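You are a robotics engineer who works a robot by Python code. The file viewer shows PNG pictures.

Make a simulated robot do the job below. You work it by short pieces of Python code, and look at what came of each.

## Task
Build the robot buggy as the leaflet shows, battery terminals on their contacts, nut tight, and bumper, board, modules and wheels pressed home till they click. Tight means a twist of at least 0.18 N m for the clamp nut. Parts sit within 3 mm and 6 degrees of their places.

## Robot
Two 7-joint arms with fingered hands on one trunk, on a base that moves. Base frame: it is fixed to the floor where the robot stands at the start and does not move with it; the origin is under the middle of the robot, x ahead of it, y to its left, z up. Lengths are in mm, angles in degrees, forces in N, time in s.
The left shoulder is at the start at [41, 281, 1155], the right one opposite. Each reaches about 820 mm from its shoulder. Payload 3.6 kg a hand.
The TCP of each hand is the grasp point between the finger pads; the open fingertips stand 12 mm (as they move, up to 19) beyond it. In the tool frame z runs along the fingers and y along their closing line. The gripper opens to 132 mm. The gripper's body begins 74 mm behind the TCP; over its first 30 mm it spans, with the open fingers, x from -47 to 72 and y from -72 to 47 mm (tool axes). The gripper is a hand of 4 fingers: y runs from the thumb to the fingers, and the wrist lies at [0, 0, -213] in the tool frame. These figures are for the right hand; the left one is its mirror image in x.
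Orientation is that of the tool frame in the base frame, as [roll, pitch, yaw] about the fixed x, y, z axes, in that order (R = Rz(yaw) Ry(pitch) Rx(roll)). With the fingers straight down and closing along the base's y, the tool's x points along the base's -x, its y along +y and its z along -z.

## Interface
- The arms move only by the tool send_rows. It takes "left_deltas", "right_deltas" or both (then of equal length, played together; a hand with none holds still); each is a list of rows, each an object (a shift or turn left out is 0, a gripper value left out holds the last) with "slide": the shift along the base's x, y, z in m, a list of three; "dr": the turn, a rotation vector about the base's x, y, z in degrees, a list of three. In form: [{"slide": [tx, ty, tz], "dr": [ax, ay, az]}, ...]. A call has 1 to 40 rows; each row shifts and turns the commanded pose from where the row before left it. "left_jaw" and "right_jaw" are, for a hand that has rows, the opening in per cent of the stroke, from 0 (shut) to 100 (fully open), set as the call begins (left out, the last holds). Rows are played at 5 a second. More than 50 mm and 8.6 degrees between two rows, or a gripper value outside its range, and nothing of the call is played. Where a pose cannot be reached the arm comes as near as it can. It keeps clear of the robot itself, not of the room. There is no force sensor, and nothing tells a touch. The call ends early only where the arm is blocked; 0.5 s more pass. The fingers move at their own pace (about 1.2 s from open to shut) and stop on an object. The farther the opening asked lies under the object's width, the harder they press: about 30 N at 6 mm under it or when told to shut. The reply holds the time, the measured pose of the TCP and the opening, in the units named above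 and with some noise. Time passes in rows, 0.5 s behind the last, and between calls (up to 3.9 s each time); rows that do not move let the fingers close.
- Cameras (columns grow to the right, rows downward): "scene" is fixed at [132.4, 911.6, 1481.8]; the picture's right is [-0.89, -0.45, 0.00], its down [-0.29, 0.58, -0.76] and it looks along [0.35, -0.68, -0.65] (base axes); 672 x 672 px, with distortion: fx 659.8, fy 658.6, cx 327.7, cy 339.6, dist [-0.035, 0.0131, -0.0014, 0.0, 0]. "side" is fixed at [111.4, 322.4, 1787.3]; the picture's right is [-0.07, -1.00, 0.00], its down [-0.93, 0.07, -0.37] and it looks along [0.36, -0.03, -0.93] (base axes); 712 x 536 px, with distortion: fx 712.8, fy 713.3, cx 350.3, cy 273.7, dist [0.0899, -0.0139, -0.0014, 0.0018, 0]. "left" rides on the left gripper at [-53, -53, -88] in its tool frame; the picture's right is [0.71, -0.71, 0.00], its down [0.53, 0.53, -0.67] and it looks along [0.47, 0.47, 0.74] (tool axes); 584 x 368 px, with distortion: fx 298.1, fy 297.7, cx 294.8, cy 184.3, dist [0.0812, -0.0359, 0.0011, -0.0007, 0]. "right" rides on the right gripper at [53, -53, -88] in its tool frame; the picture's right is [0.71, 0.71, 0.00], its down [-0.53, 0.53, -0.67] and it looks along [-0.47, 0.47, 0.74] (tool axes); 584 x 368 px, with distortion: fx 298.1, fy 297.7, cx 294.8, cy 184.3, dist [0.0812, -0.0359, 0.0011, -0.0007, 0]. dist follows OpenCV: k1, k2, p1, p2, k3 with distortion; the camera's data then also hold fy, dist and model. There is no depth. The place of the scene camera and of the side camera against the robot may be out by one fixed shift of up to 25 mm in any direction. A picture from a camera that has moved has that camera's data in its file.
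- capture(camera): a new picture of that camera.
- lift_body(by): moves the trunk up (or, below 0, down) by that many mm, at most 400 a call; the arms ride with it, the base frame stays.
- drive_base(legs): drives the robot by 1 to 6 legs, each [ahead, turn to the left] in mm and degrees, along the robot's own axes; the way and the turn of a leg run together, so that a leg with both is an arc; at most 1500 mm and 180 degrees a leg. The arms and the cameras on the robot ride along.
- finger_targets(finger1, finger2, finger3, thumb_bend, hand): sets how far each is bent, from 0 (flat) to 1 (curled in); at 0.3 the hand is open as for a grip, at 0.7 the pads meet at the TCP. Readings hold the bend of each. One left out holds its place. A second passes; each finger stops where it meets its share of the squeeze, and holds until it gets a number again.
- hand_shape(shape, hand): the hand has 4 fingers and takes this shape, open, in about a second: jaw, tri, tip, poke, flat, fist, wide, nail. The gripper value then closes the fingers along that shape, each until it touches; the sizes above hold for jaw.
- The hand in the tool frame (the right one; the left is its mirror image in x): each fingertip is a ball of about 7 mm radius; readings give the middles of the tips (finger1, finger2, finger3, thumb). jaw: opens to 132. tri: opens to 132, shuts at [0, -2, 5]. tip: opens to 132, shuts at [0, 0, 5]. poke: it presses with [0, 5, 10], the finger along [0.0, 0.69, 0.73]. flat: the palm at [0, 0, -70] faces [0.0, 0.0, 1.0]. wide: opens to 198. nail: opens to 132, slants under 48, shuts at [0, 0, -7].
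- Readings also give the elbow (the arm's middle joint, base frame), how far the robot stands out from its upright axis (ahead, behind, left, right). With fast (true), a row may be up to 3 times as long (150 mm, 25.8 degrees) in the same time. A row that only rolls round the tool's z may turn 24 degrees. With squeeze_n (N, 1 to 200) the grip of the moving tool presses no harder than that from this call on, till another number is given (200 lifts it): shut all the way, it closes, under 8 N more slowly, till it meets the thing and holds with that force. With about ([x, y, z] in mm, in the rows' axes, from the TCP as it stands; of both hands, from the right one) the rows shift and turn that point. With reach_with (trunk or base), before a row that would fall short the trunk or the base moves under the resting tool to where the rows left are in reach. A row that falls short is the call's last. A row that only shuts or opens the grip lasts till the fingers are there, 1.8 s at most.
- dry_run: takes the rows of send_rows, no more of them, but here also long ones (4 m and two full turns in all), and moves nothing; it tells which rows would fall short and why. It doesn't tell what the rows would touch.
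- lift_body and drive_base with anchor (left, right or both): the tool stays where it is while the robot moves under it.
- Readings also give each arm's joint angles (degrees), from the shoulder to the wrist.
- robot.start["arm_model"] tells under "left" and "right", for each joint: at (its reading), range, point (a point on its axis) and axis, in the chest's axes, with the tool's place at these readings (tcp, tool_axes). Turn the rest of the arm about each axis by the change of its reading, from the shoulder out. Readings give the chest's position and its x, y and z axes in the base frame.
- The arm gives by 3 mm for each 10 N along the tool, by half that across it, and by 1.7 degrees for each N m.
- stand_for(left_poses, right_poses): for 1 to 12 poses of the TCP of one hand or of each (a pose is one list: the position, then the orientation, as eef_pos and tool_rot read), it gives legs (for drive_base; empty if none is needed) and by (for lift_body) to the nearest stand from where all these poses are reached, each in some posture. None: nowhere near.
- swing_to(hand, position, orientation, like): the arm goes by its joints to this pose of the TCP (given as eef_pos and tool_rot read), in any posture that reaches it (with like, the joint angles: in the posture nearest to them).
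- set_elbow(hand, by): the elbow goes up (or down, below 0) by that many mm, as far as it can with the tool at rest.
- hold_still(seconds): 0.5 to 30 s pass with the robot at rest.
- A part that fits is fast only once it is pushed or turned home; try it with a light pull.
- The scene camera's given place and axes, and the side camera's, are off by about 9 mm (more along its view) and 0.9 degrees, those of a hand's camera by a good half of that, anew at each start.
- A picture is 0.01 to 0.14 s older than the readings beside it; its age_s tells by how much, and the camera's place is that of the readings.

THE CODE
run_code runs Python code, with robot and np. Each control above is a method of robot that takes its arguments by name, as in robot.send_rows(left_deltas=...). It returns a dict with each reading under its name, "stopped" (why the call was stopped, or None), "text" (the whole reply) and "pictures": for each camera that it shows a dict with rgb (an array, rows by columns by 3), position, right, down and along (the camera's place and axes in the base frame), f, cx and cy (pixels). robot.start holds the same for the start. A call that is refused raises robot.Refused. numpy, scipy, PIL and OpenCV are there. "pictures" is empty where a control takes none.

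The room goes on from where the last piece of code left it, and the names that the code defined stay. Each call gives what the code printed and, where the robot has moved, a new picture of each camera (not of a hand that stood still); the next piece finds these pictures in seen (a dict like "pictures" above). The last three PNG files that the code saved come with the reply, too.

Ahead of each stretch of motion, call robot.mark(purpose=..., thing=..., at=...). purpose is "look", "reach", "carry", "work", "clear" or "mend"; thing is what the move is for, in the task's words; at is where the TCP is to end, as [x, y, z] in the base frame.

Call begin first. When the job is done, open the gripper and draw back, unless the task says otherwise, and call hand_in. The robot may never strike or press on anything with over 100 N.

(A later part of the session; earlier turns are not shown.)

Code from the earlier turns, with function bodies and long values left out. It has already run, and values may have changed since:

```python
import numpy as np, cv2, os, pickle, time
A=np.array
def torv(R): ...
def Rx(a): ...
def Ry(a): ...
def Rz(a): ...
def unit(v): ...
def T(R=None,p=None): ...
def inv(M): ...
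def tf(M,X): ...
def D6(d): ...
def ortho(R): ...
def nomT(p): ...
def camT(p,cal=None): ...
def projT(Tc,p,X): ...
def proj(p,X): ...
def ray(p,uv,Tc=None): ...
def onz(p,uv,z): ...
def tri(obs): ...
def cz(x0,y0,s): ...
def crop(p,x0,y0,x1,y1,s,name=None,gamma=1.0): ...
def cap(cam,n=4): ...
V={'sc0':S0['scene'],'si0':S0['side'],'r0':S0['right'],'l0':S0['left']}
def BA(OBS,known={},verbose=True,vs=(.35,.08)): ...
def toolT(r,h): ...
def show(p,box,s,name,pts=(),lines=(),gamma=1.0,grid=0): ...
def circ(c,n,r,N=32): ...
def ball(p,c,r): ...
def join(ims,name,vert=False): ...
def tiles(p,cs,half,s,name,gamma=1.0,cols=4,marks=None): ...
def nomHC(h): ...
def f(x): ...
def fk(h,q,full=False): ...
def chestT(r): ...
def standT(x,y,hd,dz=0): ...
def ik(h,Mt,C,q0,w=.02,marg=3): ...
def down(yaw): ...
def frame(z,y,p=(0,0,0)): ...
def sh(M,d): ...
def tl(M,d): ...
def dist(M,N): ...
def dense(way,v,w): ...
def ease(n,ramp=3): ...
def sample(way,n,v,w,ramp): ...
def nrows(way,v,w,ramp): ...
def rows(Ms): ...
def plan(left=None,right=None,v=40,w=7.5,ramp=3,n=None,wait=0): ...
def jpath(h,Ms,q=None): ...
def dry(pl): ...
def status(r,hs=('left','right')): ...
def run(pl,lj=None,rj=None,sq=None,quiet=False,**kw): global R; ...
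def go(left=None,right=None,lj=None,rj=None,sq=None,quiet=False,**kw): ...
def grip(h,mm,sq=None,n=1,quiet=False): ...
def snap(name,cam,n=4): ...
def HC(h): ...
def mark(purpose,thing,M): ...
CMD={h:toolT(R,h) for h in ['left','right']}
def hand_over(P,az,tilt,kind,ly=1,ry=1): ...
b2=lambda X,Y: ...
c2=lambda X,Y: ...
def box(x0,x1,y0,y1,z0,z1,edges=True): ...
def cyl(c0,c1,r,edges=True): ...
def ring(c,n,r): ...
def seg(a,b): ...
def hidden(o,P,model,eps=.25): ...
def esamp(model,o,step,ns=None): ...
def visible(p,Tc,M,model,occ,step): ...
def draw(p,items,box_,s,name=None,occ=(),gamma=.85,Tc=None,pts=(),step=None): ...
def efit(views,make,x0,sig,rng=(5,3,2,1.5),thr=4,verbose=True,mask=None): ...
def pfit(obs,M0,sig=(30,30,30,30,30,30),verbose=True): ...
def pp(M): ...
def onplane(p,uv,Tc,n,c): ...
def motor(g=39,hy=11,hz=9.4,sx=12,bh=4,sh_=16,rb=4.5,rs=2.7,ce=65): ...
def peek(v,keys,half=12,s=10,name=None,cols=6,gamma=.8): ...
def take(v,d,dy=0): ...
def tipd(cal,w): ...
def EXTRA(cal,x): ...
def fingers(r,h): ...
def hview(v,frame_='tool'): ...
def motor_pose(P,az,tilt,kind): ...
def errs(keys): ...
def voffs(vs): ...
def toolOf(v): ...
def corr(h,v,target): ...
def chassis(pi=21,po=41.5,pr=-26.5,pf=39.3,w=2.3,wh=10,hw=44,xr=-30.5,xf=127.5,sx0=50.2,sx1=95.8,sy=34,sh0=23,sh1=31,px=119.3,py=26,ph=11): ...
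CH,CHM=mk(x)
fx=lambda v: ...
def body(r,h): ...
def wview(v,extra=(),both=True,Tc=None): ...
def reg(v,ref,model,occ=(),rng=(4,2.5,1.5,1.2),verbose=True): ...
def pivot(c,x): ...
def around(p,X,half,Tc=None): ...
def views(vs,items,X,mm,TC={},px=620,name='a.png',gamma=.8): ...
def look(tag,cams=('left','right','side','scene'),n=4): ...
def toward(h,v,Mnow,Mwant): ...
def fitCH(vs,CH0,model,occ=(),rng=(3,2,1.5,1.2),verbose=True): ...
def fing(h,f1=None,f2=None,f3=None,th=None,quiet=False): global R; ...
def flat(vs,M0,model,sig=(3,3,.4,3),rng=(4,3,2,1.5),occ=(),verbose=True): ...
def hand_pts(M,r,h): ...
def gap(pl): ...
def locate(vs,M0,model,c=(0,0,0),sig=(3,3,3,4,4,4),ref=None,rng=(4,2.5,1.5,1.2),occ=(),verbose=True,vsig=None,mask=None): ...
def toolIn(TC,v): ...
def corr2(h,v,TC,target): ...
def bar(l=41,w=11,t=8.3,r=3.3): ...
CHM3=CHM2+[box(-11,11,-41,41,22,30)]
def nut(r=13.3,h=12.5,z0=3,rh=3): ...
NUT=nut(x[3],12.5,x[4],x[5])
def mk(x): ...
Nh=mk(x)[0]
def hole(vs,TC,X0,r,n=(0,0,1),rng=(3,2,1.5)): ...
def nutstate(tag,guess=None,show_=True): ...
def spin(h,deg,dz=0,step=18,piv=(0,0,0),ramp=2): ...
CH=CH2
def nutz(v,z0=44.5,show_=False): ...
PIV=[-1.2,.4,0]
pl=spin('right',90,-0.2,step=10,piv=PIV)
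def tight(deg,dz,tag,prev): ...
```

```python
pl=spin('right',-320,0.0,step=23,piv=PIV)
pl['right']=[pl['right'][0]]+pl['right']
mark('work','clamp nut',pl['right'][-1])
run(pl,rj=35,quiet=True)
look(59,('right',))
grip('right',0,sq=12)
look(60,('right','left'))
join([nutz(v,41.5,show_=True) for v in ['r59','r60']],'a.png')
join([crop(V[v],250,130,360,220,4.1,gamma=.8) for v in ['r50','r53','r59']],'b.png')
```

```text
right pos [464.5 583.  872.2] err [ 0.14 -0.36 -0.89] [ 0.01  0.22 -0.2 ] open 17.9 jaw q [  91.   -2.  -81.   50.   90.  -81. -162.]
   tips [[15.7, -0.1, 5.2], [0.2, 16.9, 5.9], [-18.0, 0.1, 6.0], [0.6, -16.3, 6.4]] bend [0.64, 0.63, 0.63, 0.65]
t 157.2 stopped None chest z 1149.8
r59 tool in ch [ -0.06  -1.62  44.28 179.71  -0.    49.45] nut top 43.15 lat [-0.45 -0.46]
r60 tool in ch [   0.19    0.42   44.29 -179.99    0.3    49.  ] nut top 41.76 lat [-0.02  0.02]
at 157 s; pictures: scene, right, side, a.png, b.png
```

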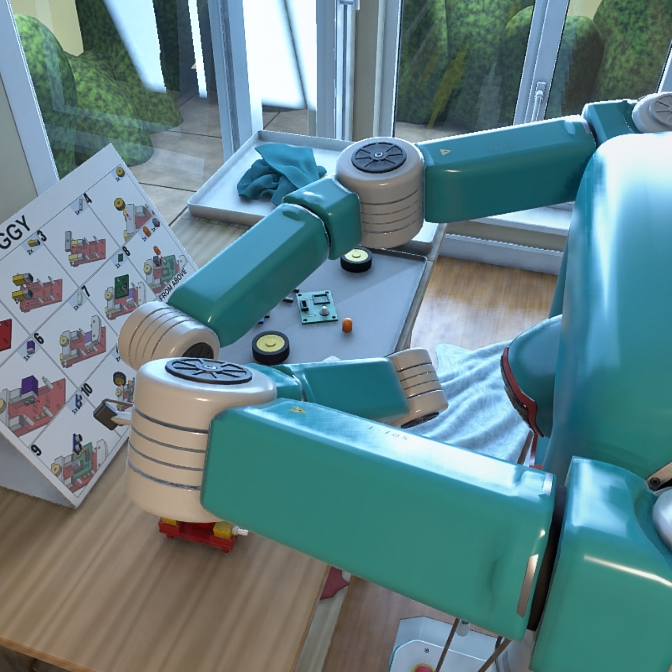

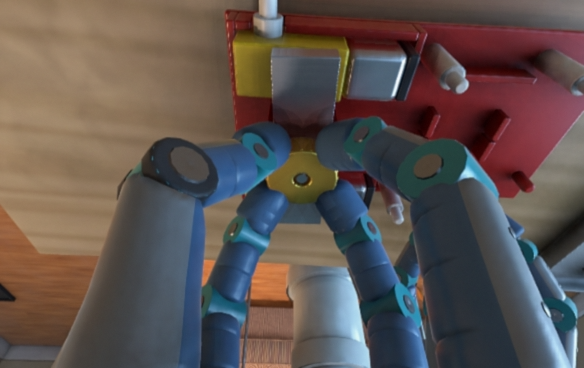

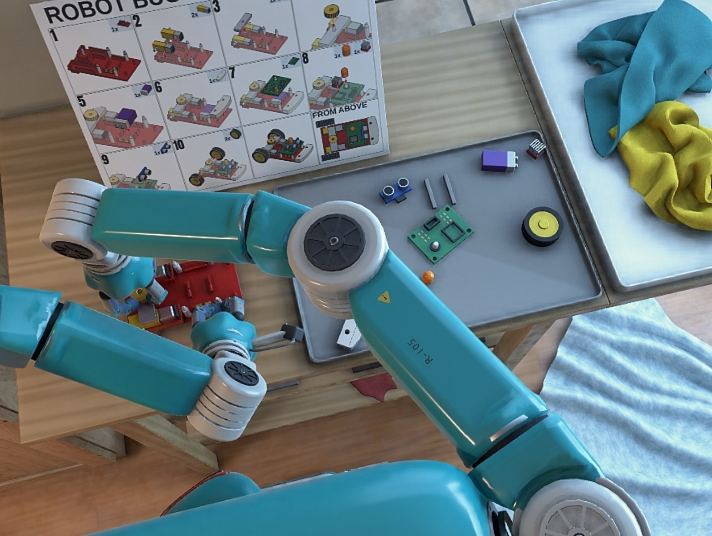

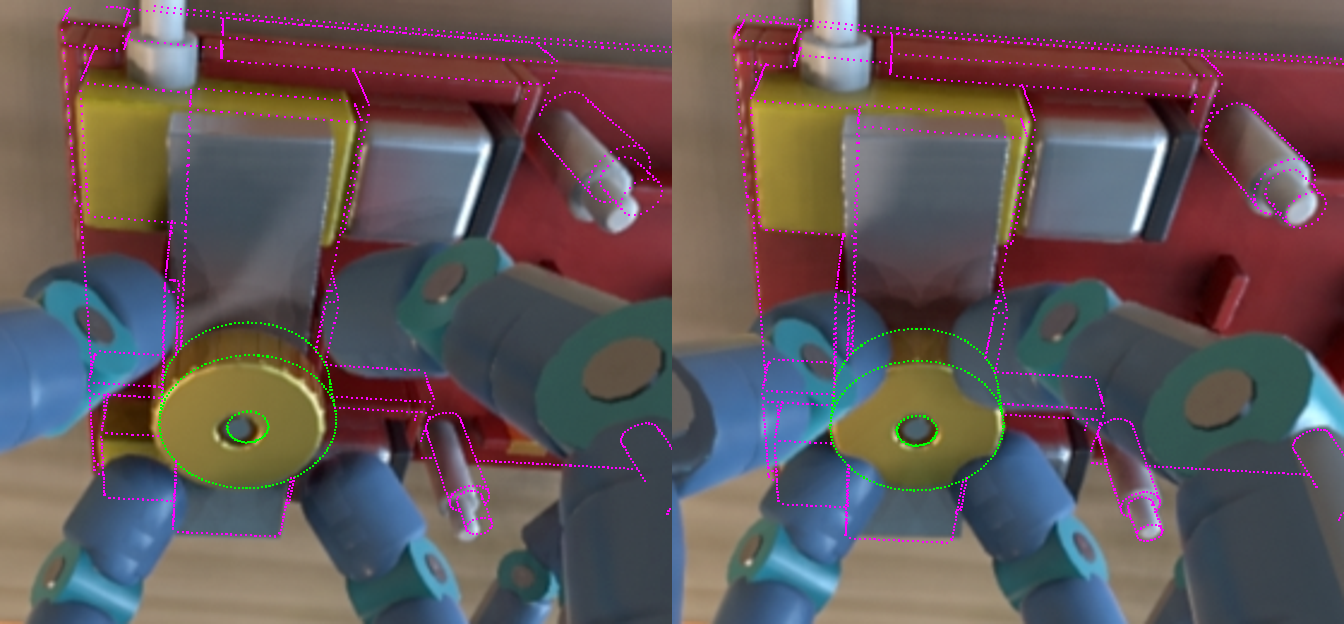

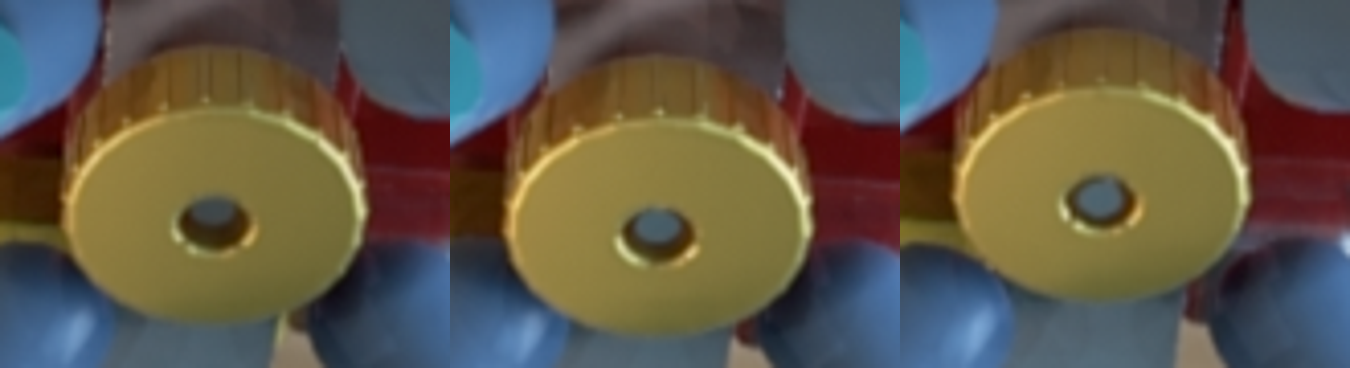

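```python
PIV=[-.8,.2,0]
tight(160,-.3,61,60)
```

```text
right pos [463.  582.9 872.3] err [ 0.25 -0.63 -0.49] [-0.03 -0.2   0.1 ] open 17.3 jaw q [ 92.  -2. -81.  51.  90. -81.  -2.]
   tips [[15.7, -0.1, 5.2], [0.2, 16.9, 5.9], [-16.4, 0.6, 4.7], [0.6, -16.3, 6.4]] bend [0.65, 0.64, 0.64, 0.65]
t 160.8 stopped None chest z 1148.6
l60 [  97.86  -54.61   18.16  144.74   29.95 -144.34]
l61 [  99.09  -54.11   18.73  145.01   30.25 -143.7 ]
[462.72 583.47 870.6  179.98   0.09 170.15] [462.75 583.53 872.79 180.     0.   170.  ]
at 161 s; pictures: scene, right, side, a.png, b.png
```

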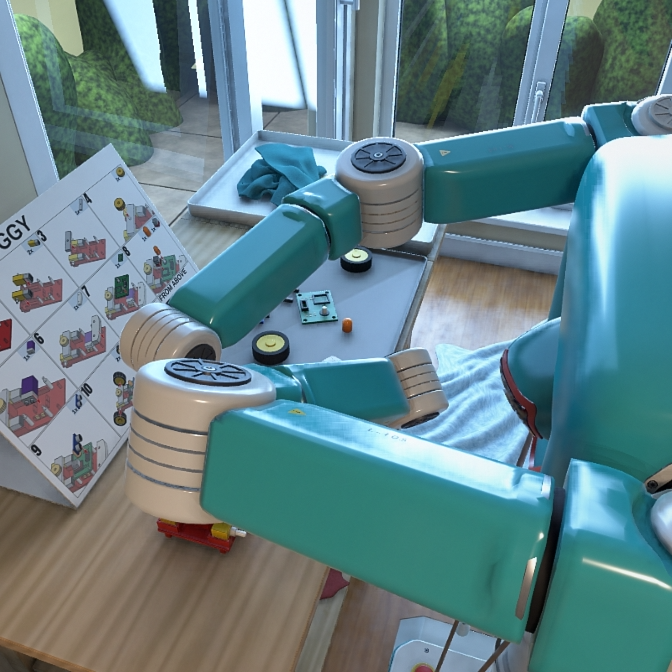

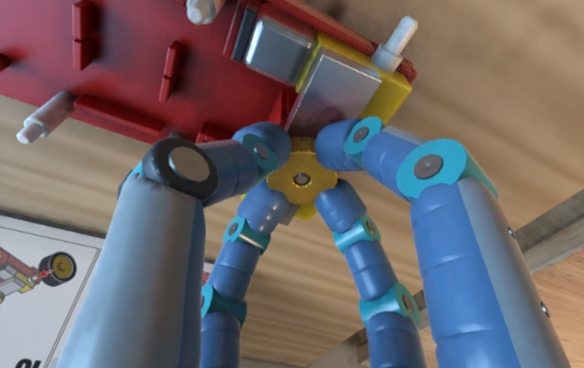

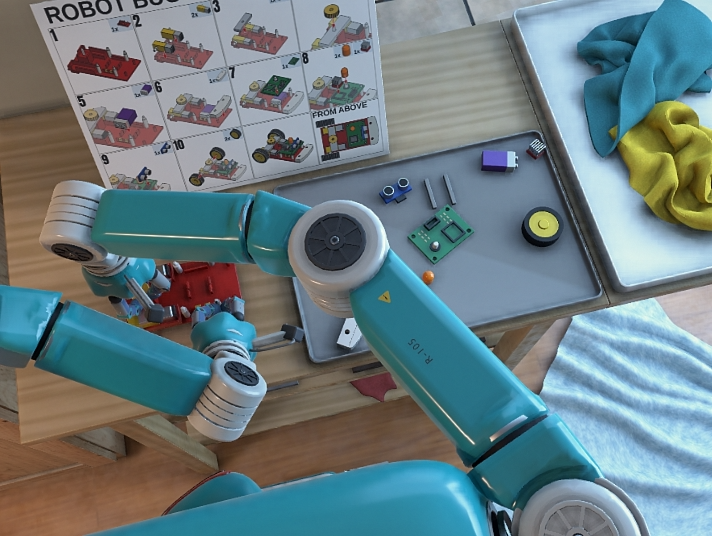

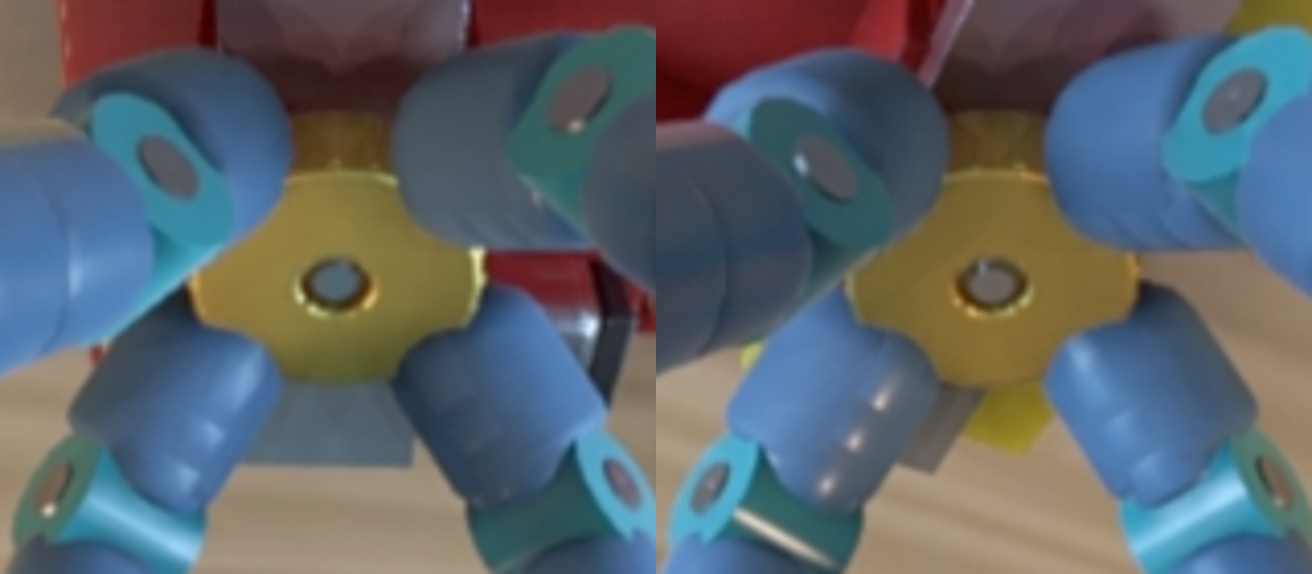

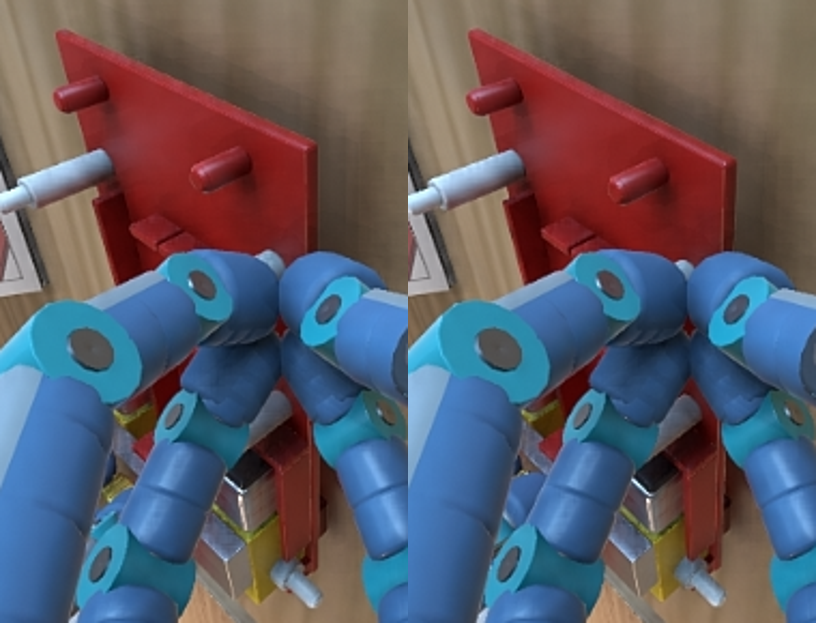

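```python
vs=['r55','r56','r57','r58','r59','r60','r61']
ims=[crop(V[v],284,138,320,192,5.3,gamma=.7) for v in vs]
join(ims,'a.png')
for v in ['r44','r45','r47','r48','r49','r50','r51','r52','r53','r54']+vs:
    Mt=toolOf(v); Mc=V[v]['cmd']['right']; r=V[v]['R']
    print(v,torv(Mt[:3,:3]@Mc[:3,:3].T),torv(toolT(r,'right')[:3,:3]@Mc[:3,:3].T),r['right_joint angles'],r['right_opening'])
```

```text
r44 [-0.04  0.29 -0.12] [ 0.06  0.31 -0.1 ] [90.6, -2.3, -79.6, 50.0, 88.6, -81.5, -162.3] 21.9
r45 [-0.17  0.23 -0.17] [-0.17  0.38 -0.1 ] [92.5, -2.1, -82.5, 50.0, 92.2, -80.1, 157.7] 22.2
r47 [-0.1   0.38  0.22] [-0.02  0.36  0.4 ] [91.8, -2.2, -81.1, 50.0, 90.7, -80.9, -162.6] 35.3
r48 [-0.01  0.24 -0.03] [-0.07  0.27  0.  ] [91.7, -2.2, -81.2, 50.0, 90.7, -80.8, -162.4] 21.4
r49 [0.02 0.31 0.04] [-0.07  0.39 -0.1 ] [91.5, -2.4, -82.0, 49.6, 91.2, -80.0, 157.4] 21.8
r50 [ 0.22  0.02 -0.06] [ 0.17 -0.1  -0.1 ] [91.9, -1.6, -81.7, 51.1, 90.9, -80.1, -161.7] 36.3
r51 [ 0.16  0.01 -0.26] [ 0.22 -0.01 -0.3 ] [91.8, -1.6, -81.7, 51.0, 90.8, -80.1, -161.6] 23.0
r52 [-0.07  0.22 -0.15] [ 0.05  0.31 -0.1 ] [90.9, -2.7, -81.2, 49.3, 90.0, -80.4, 157.5] 23.1
r53 [-0.02  0.08  0.14] [ 0.  -0.   0.1] [91.2, -2.1, -80.8, 50.5, 89.7, -80.8, -162.1] 35.7
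r54 [ 0.1  -0.14 -0.16] [ 0.09 -0.05 -0.2 ] [91.3, -2.0, -80.8, 50.6, 89.6, -80.8, -161.8] 24.2
r55 [ 0.06  0.03 -0.12] [ 0.  -0.  -0.2] [91.7, -1.9, -80.4, 50.6, 89.8, -81.2, -161.8] 19.5
r56 [ 0.22  0.22 -0.12] [0.19 0.12 0.  ] [90.7, -1.8, -80.1, 51.4, 88.9, -81.0, -71.4] 19.7
r57 [-0.4  -0.17 -0.14] [-0.44 -0.1  -0.2 ] [92.4, -2.1, -81.9, 50.9, 91.1, -80.7, 38.8] 19.5
r58 [0.06 0.23 0.17] [0.05 0.31 0.2 ] [91.3, -2.3, -80.9, 50.0, 90.2, -80.7, 157.4] 19.0
r59 [-0.05  0.26  0.04] [-0.07  0.27  0.1 ] [91.0, -2.0, -81.0, 50.5, 89.9, -80.7, -162.2] 34.5
r60 [-0.03  0.31 -0.14] [ 0.01  0.22 -0.2 ] [91.1, -2.1, -81.0, 50.4, 89.9, -80.7, -162.0] 17.9
r61 [ 0.01 -0.09  0.15] [-0.03 -0.2   0.1 ] [91.5, -1.9, -81.1, 51.1, 89.9, -80.7, -1.5] 17.3
at 161 s; pictures: a.png
```

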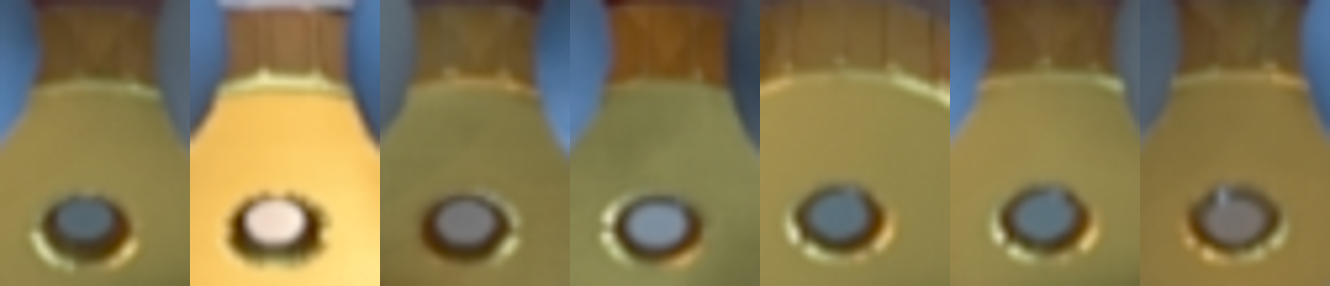

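```python
mark('work','clamp nut',CMD['right'])
grip('right',0,sq=26)
look(62,('right','left'))
tight(40,0,63,62)
for v in ['r62','r63']:
    Mt=toolOf(v); Mc=V[v]['cmd']['right']; r=V[v]['R']
    print(v,torv(Mt[:3,:3]@Mc[:3,:3].T),torv(toolT(r,'right')[:3,:3]@Mc[:3,:3].T),r['right_joint angles'],r['right_opening'])
```

```text
right pos [462.7 582.6 872.7] err [-0.05 -0.93 -0.09] [ 0.06 -0.21  0.2 ] open 18.0 jaw q [ 92.  -2. -81.  52.  90. -81.  -2.]
   tips [[14.3, 0.7, 4.2], [0.0, 15.3, 5.3], [-16.4, 0.6, 4.7], [0.0, -15.2, 5.0]] bend [0.65, 0.64, 0.64, 0.65]
t 162.1 stopped None chest z 1148.6
right pos [463.5 584.1 873. ] err [0.6  0.03 0.21] [-0.04 -0.42  0.3 ] open 18.0 jaw q [ 91.  -2. -81.  51.  90. -81.  38.]
   tips [[14.3, 0.7, 4.2], [0.0, 15.3, 5.3], [-16.4, 0.6, 4.7], [0.0, -15.2, 5.0]] bend [0.66, 0.64, 0.64, 0.65]
t 163.6 stopped None chest z 1150.2
l62 [  98.87  -52.69   17.26  144.94   30.48 -143.64]
l63 [  96.93  -55.01   16.83  145.09   30.16 -143.64]
[462.97 581.66 871.7  179.76   0.3  130.31] [ 462.9   584.07  872.79 -180.      0.    130.  ]
r62 [-0.02 -0.12  0.25] [ 0.06 -0.21  0.2 ] [91.6, -1.7, -81.0, 51.5, 90.0, -80.7, -1.5] 18.0
r63 [-0.08 -0.37  0.32] [-0.04 -0.42  0.3 ] [91.4, -1.8, -81.2, 51.4, 89.6, -80.6, 38.4] 18.0
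at 164 s; pictures: scene, right, side, a.png, b.png
```

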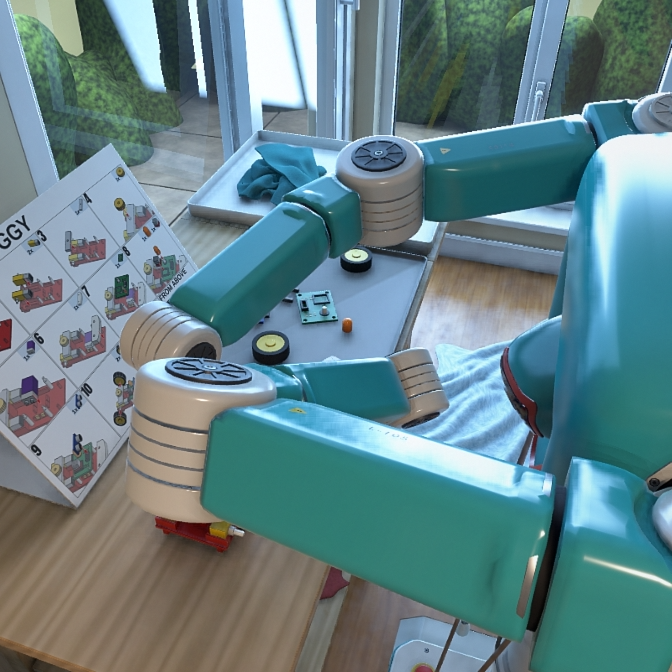

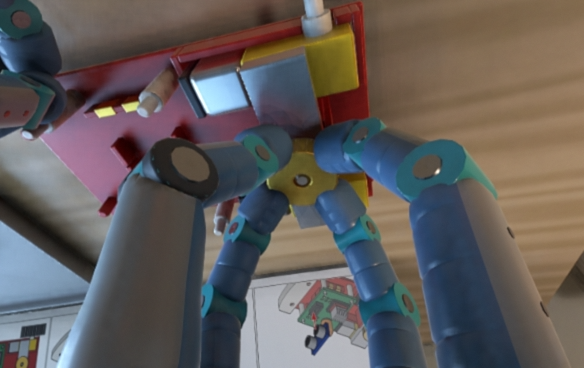

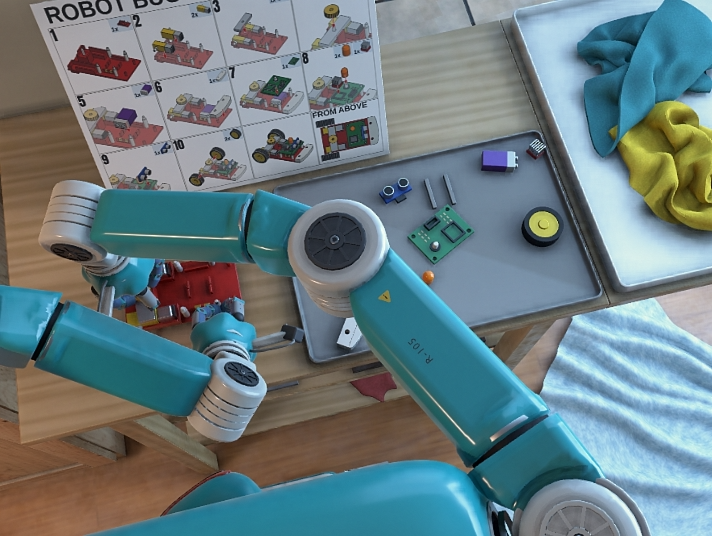

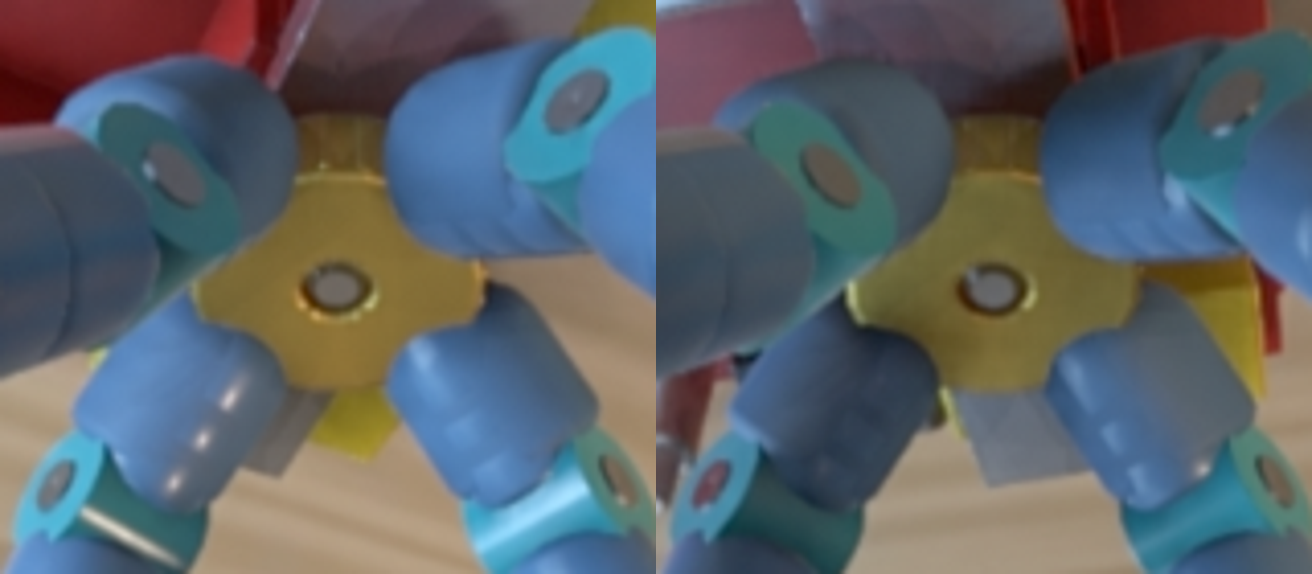

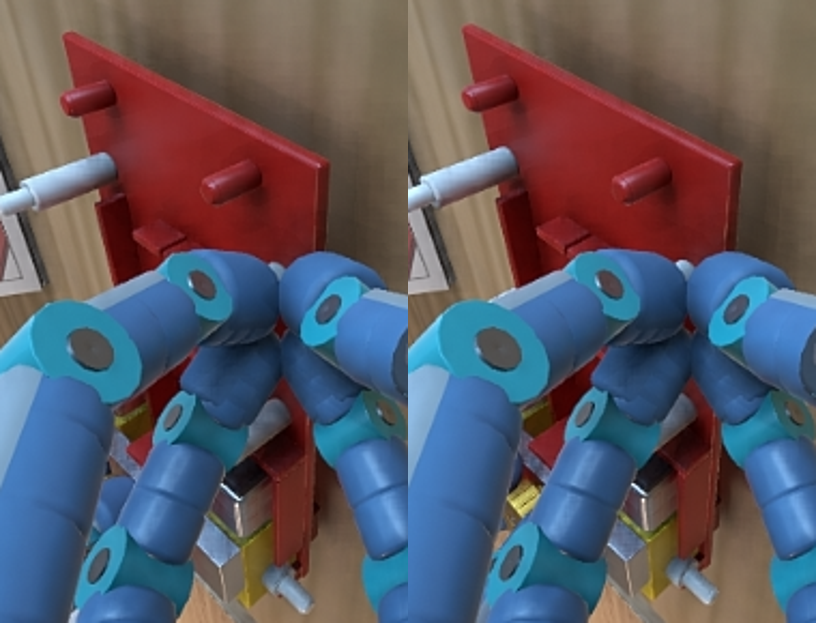

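```python
look(63,('scene',))
def chfit(vs,M0,model,sig=(3,3,2,3,3,3),rng=(8,5,3,2,1.5),occ=()):
    x=efit([wview(v,occ) for v in vs],lambda x:(M0@pivot([50,0,0],x),model),np.zeros(6),sig,rng=rng); return M0@pivot([50,0,0],x)
for t in (57,58,61,62,63):
    C_=chfit(['l%d'%t,'r%d'%t],CH,CHM3,occ=[(toolOf('r%d'%t)@Nh,NUT)]); print(t,pp(C_))
join([draw(V[k],[(C_,CHM3)],b,s_,occ=wview(k)[2][:1]) for k,b,s_ in (('r63',(40,0,400,280),2.3),('l63',(150,30,340,320),2.3))],'b.png')
join([crop(V[v],284,138,320,192,8,gamma=.7) for v in ['r61','r62','r63']],'a.png')
```

```text
fit [-1.06 -1.08  1.09  0.66 -0.08 -0.13] | n [(611, 795), (1098, 1338)] med px [0.69, 0.44]
57 [462.67 582.88 826.51   0.66  -0.08 -79.42]
fit [-1.3  -0.52  1.05 -0.34 -0.68  0.33] | n [(662, 807), (1035, 1238)] med px [0.6, 0.58]
58 [462.78 583.14 825.94  -0.34  -0.68 -78.96]
fit [-1.56 -0.67  0.37 -0.94 -0.37 -0.93] | n [(640, 799), (888, 1050)] med px [0.65, 0.54]
61 [463.67 583.56 825.53  -0.94  -0.38 -80.21]
fit [-1.82 -1.22  1.34 -1.11  0.96 -0.61] | n [(570, 796), (855, 1056)] med px [0.55, 0.44]
62 [462.82 583.67 827.66  -1.12   0.96 -79.9 ]
fit [-0.43 -0.51  3.28  2.75  1.99 -2.11] | n [(587, 794), (1122, 1372)] med px [0.55, 0.45]
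63 [465.01 582.61 830.54   2.72   2.04 -81.35]
at 164 s; pictures: b.png, a.png
```

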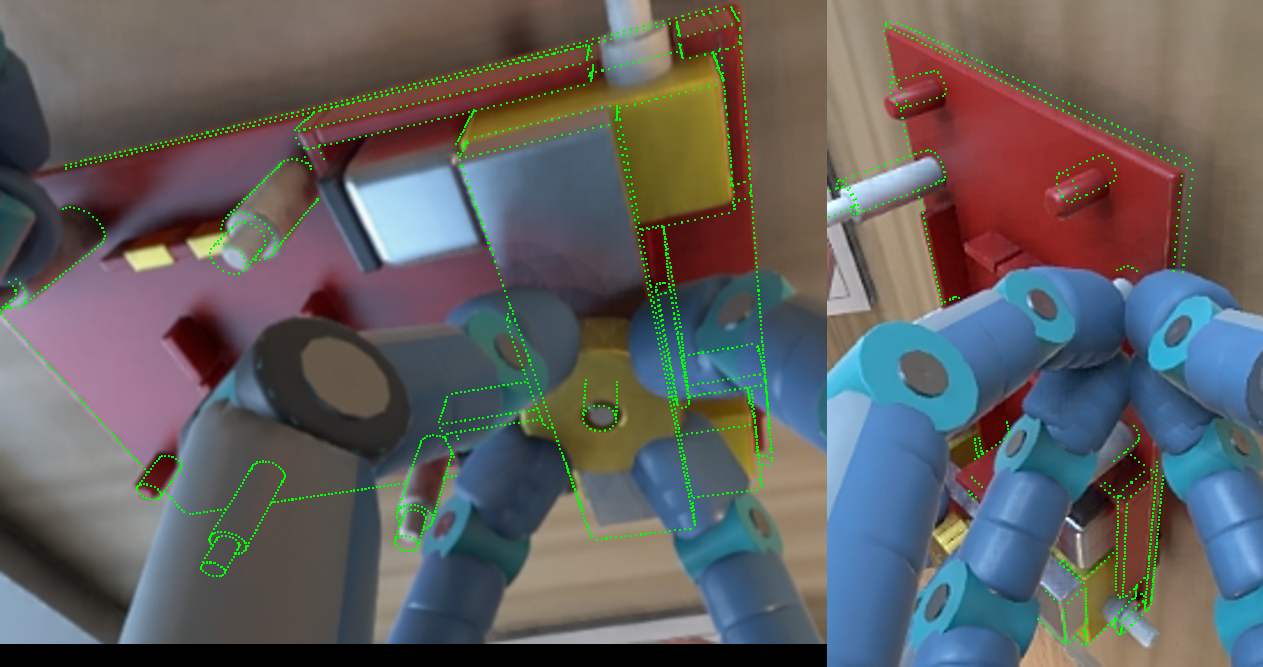

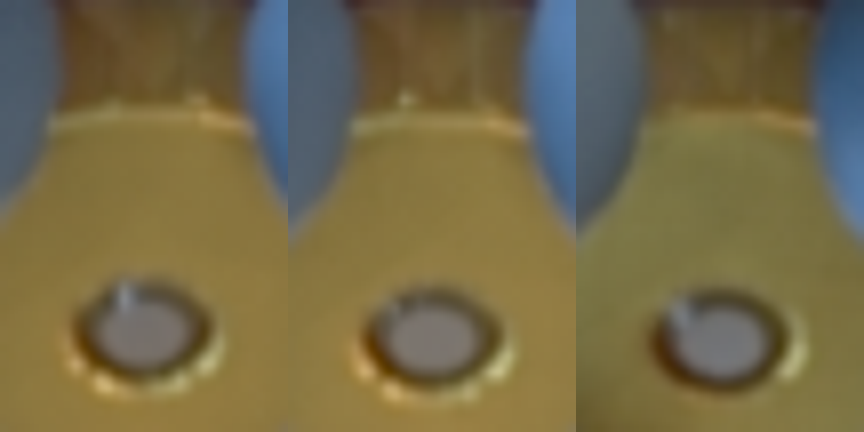

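```python
tight(25,-4.5,64,63)
for v in ['r64']:
    Mt=toolOf(v); Mc=V[v]['cmd']['right']; r=V[v]['R']
    print(v,torv(Mt[:3,:3]@Mc[:3,:3].T),torv(toolT(r,'right')[:3,:3]@Mc[:3,:3].T),r['right_joint angles'],r['right_opening'])
C_=chfit(['l64','r64'],CH,CHM3,occ=[(toolOf('r64')@Nh,NUT)]); print(pp(C_))
```

```text
right pos [465.6 584.6 871.2] err [2.43 0.29 2.91] [-0.29 -0.08  0.7 ] open 18.0 jaw q [ 92.  -2. -82.  50.  91. -80.  62.]
   tips [[14.3, 0.7, 4.2], [-0.6, 17.4, 5.0], [-16.4, 0.6, 4.7], [0.0, -15.2, 5.0]] bend [0.66, 0.64, 0.64, 0.65]
t 164.9 stopped None chest z 1146.1
l63 [  96.93  -55.01   16.83  145.09   30.16 -143.64]
l64 [  97.13  -56.37   18.51  144.99   30.39 -143.7 ]
[ 464.47  583.19  869.97 -179.94    0.35  105.62] [ 463.17  584.31  868.29 -180.      0.    105.  ]
r64 [-0.35 -0.03  0.62] [-0.29 -0.08  0.7 ] [92.1, -2.2, -82.4, 50.1, 91.4, -80.1, 62.1] 18.0
fit [-1.05 -0.75  2.48  0.4   0.27 -2.72] | n [(646, 780), (1062, 1335)] med px [0.56, 0.49]
[465.23 583.29 828.22   0.39   0.28 -82.01]
at 165 s; pictures: scene, right, side, a.png, b.png
```

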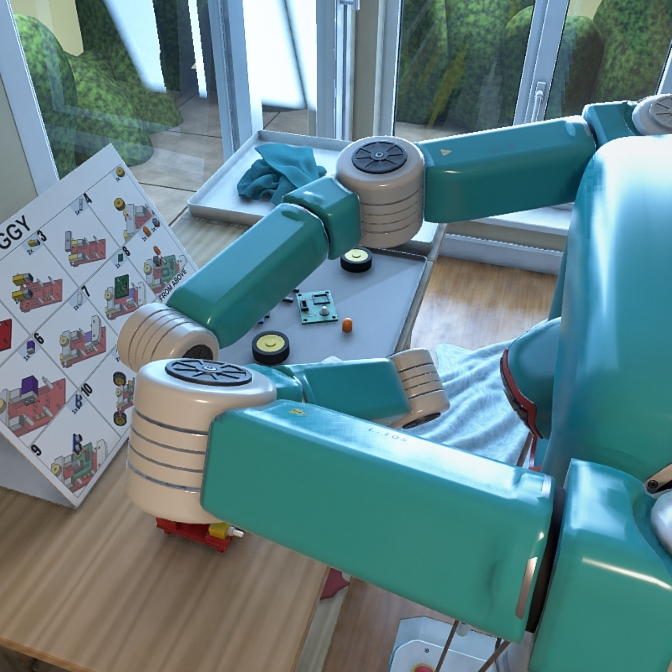

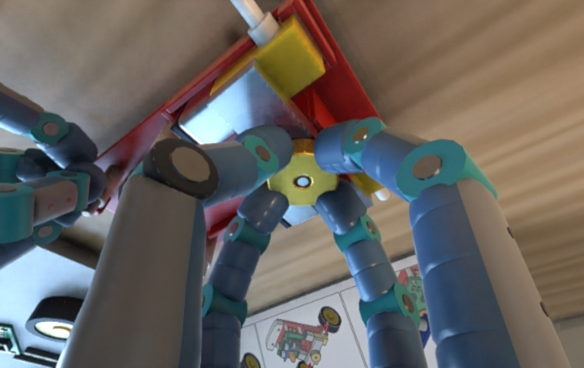

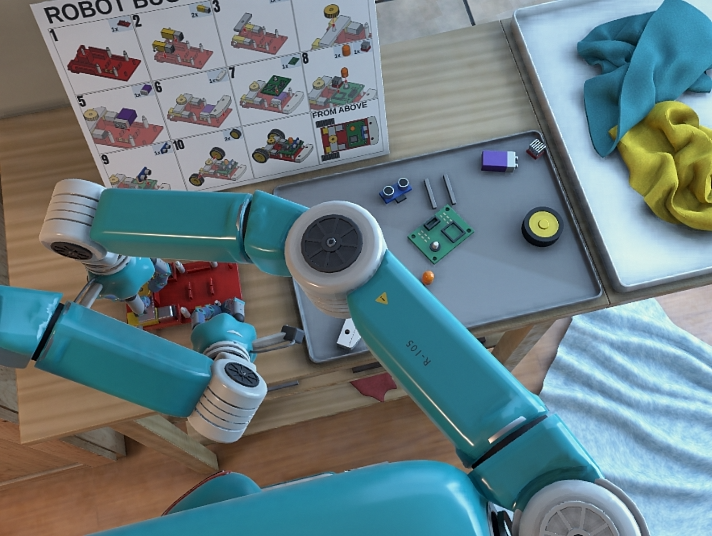

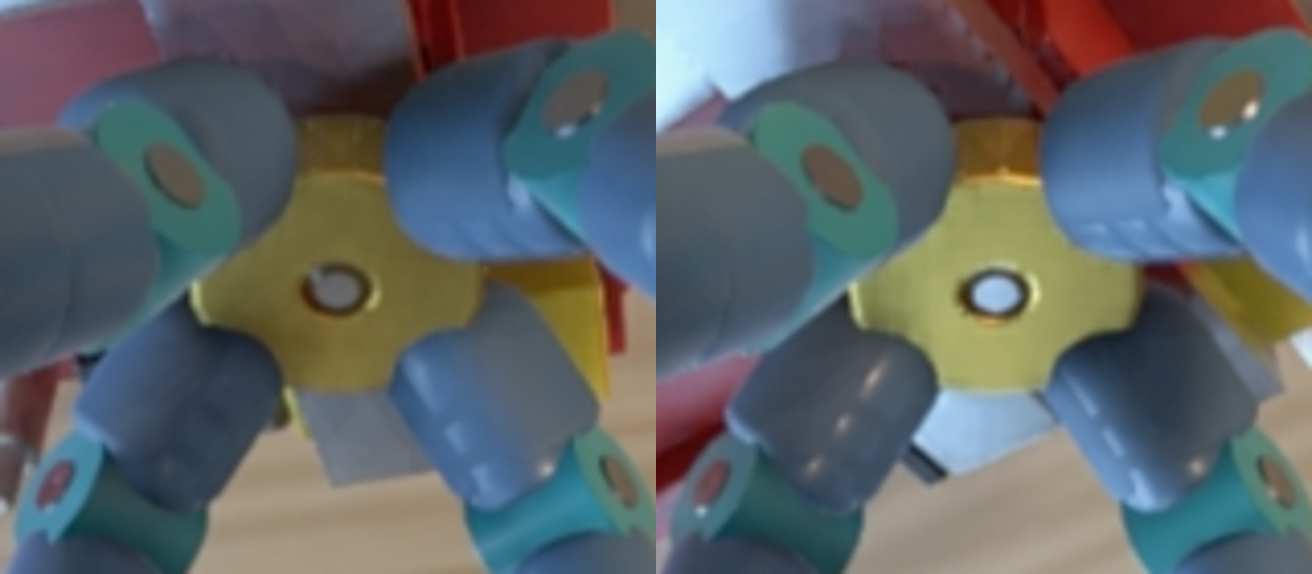

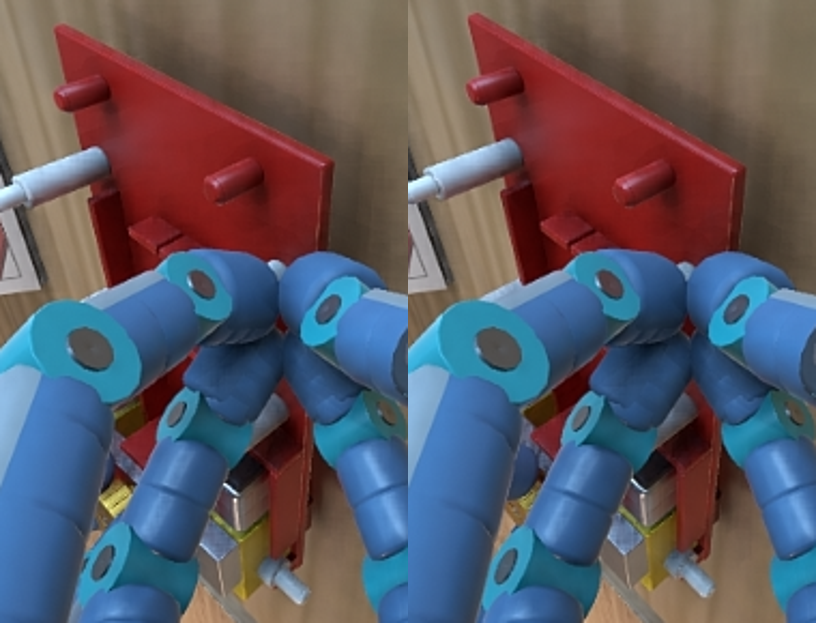

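```python
Xb=A([642,59,822.])
def seeing(X,maxd=600,marg=20):
    out=[]
    for v,p in V.items():
        Tc=camT(p); q=(X-Tc[:3,3])@Tc[:3,:3]
        if q[2]<20 or np.hypot(q[0],q[1])>1.25*q[2]: continue
        uv=proj(p,X)[0]; H,W=p['rgb'].shape[:2]; d=np.linalg.norm(X-Tc[:3,3])
        if marg<uv[0]<W-marg and marg<uv[1]<H-marg and d<maxd: out.append((v,int(d)))
    return out
print(seeing(Xb))
print(seeing(tf(CH,[73,0,5]),260))
join([crop(V['si64'],470,125,560,190,9,gamma=.8),crop(V['si64'],75,85,165,155,7,gamma=1)],'a.png')
```

```text
[('r0', 483), ('r1', 483)]
[('l12', 202), ('l13', 192), ('l14', 177), ('l15', 209), ('l22', 256), ('l23', 257), ('l24', 257), ('l25', 160), ('l26', 141), ('l27', 191), ('l30', 219), ('r39', 172), ('l39', 177), ('r40', 170), ('r41', 169), ('r42', 168), ('r43', 166), ('l44', 177), ('r44', 166), ('r45', 184), ('r46', 184), ('l46', 176), ('r47', 164), ('r48', 165), ('l48', 176), ('r49', 183), ('l49', 176), ('r50', 163), ('r51', 163), ('l51', 176), ('r52', 183), ('l52', 176), ('r53', 161), ('r54', 163), ('l54', 176), ('r55', 166), ('l55', 176), ('l56', 176), ('r57', 171), ('l57', 176), ('r58', 185), ('l58', 176), ('r59', 164), ('r60', 163), ('l60', 176), ('r61', 144), ('l61', 177), ('r62', 145), ('l62', 176), ('r63', 168), ('l63', 177), ('r64', 179), ('l64', 177)]
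at 165 s; pictures: a.png
```

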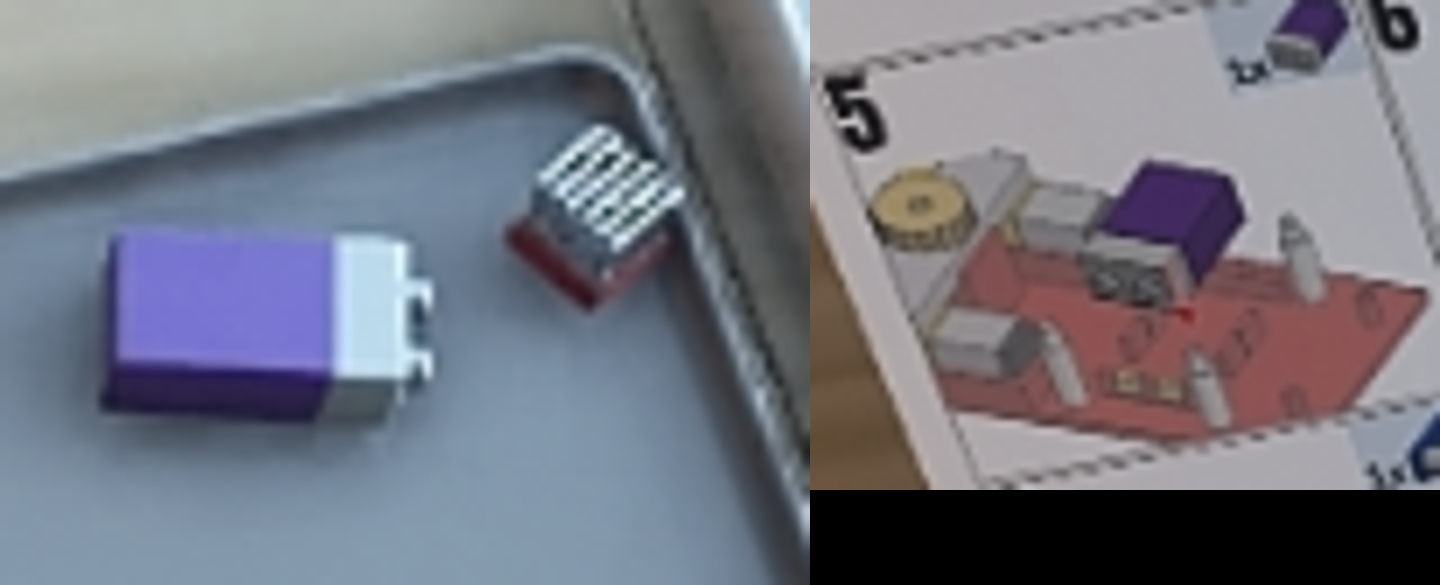

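```python
TCs={}
def regw(v,C0,model,sig=(3,3,3,.8,.8,.8),rng=(8,5,3,2,1.5,1.2),occ=(),verbose=False,mask=None):
    """camera pose in the frame of the model, with wide priors; returns camera pose such that the model sits at C0"""
    p=V[v]; Tc=camT(p); piv=tf(C0,[40,0,10]); Dm=lambda x:T(None,piv)@D6(x)@T(None,-piv)
    x=efit([wview(v,occ)],lambda x:(Dm(x)@C0,model),np.zeros(6),sig,rng=rng,verbose=verbose,mask=mask)
    return inv(Dm(x))@Tc
ims=[]
for v in ['l14','l25','l26','r61','r63','r39']:
    Tc=regw(v,CH,CHM if v[0]=='l' else CHM3,sig=(3,3,2,2,2,2),verbose=True); TCs[v]=Tc
    X=tf(CH,[73,0,5]); half=int(50*298/np.linalg.norm(Tc[:3,3]-X))
    ims.append(draw(V[v],[(CH,CHM)],around(V[v],X,half,Tc),230/half,Tc=Tc,occ=wview(v,Tc=Tc)[2][:1],gamma=.7))
join(ims[:3],'a.png'); join(ims[3:],'b.png')
```

```text
fit [1.46 0.   2.51 0.15 1.22 0.48] | n [(1212, 1675)] med px [0.34]
fit [ 1.8   0.13  0.39 -0.5   0.13  0.55] | n [(1038, 1231)] med px [0.36]
fit [ 1.16  1.18  0.21 -0.51  0.01  0.66] | n [(960, 1260)] med px [0.36]
fit [-0.54  1.69 -0.23 -0.71  0.36 -1.14] | n [(818, 1088)] med px [0.45]
fit [-0.21 -0.33  0.94  0.91 -1.45 -2.5 ] | n [(1065, 1321)] med px [0.31]
fit [ 1.67  0.48  0.13 -0.43 -0.29  0.81] | n [(1089, 1262)] med px [0.36]
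at 165 s; pictures: a.png, b.png
```

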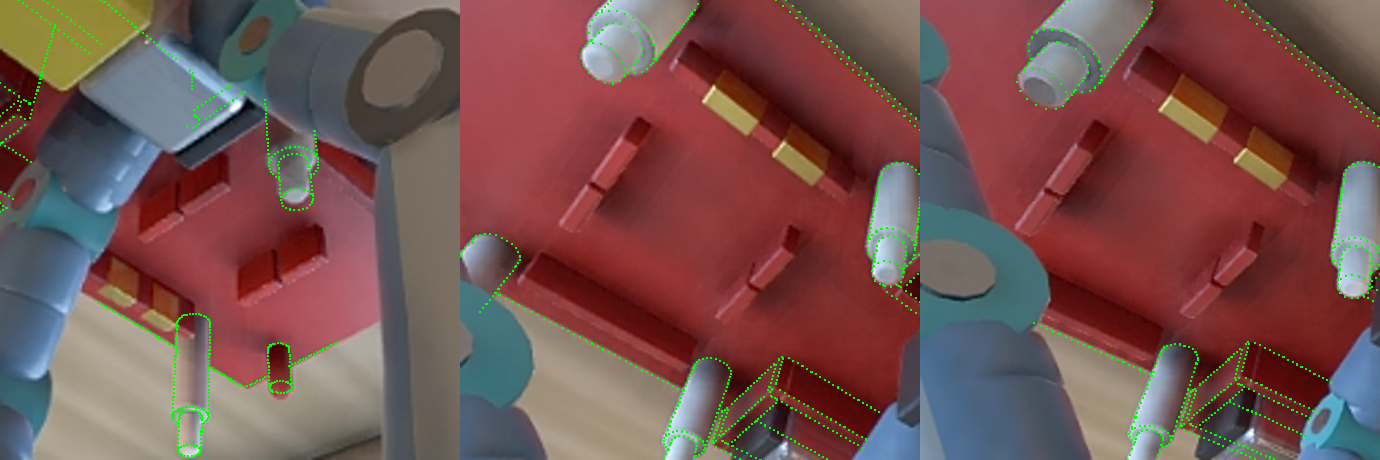

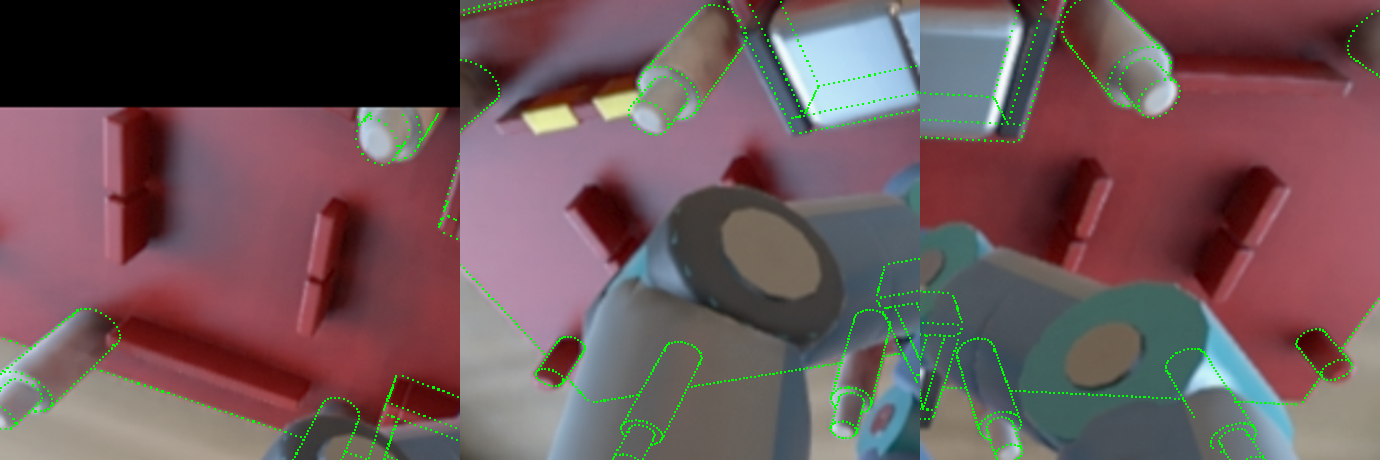

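```python
vs=['l14','l25','l26','r61','r63','r39']
def tri2(obs):
    return tri([(dict(V[v],Tfix=TCs[v]),uv) for v,uv in obs])
def uvof(v,X,Y,k):
    X0=tf(CH,[73,0,5]); half=int(50*298/np.linalg.norm(TCs[v][:3,3]-X0)); b=around(V[v],X0,half,TCs[v]); return cz(b[0],b[1],230/half)(X-460*k,Y)
for name,obs in {'brass corner':[('l25',uvof('l25',704,101,1)),('r63',uvof('r63',535,135,1)),('l26',uvof('l26',1161,108,2))],
   'back wall +X top inner':[('l25',uvof('l25',527,273,1)),('r61',uvof('r61',115,337,0))],
   'front side wall +Y top':[('l25',uvof('l25',566,228,1)),('r61',uvof('r61',114,260,0)),('r39',uvof('r39',1276,178,2))]}.items():
    X,e=tri2(obs); print(name,tf(inv(CH),X),e)
def cradle(x):
    xc,w,t,y0,y1,h,lx,yb,hb,yc,hc,bw,bo,bi=x
    return [box(xc-w-t,xc-w,y0,y1,0,h),box(xc+w,xc+w+t,y0,y1,0,h),box(xc-lx,xc+lx,yb,yb+t,0,hb),box(xc-lx,xc+lx,yc-t,yc,0,hc),
            box(xc-bo-bw,xc-bo+bw,yc-t-.2,yc+bi,0,hc+.3),box(xc+bo-bw,xc+bo+bw,yc-t-.2,yc+bi,0,hc+.3)]
x0=[73.3,14,2.4,-12,12,8,16.5,26,8,-26,8,4,6.4,.8]
x=efit([wview(v,[(CH,CHM)],both=False,Tc=TCs[v]) for v in vs],lambda x:(CH,cradle(x)),x0,[1,1,.5,2,2,2,2,3,3,3,3,1,1,.5],rng=(7,5,3,2,1.5,1.2))
ims=[]
for v in vs:
    Tc=TCs[v]; X=tf(CH,[73,0,5]); half=int(50*298/np.linalg.norm(Tc[:3,3]-X))
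    ims.append(draw(V[v],[(CH,cradle(x))],around(V[v],X,half,Tc),230/half,Tc=Tc,occ=wview(v,Tc=Tc)[2][:1],gamma=.7))
join(ims[:3],'a.png'); join(ims[3:],'b.png')
```

```text
brass corner [ 84.4  -26.97   9.4 ] [-0.1  -0.17  0.09 -0.9  -0.44  0.63]
back wall +X top inner [90.19 29.11  6.5 ] [-0.36  0.4   0.26 -0.42]
front side wall +Y top [89.37 12.48  7.24] [ 0.82 -1.    1.67  0.34  2.65  0.87]
fit [ 74.01  13.82   2.88 -11.52  11.56   8.54  16.42  26.52   7.   -27.17   9.09   4.07   6.41   0.43] | n [(326, 351), (383, 452), (396, 476), (227, 323), (170, 217), (197, 241)] med px [0.36, 0.24, 0.22, 0.42, 0.48, 0.27]
at 165 s; pictures: a.png, b.png
```

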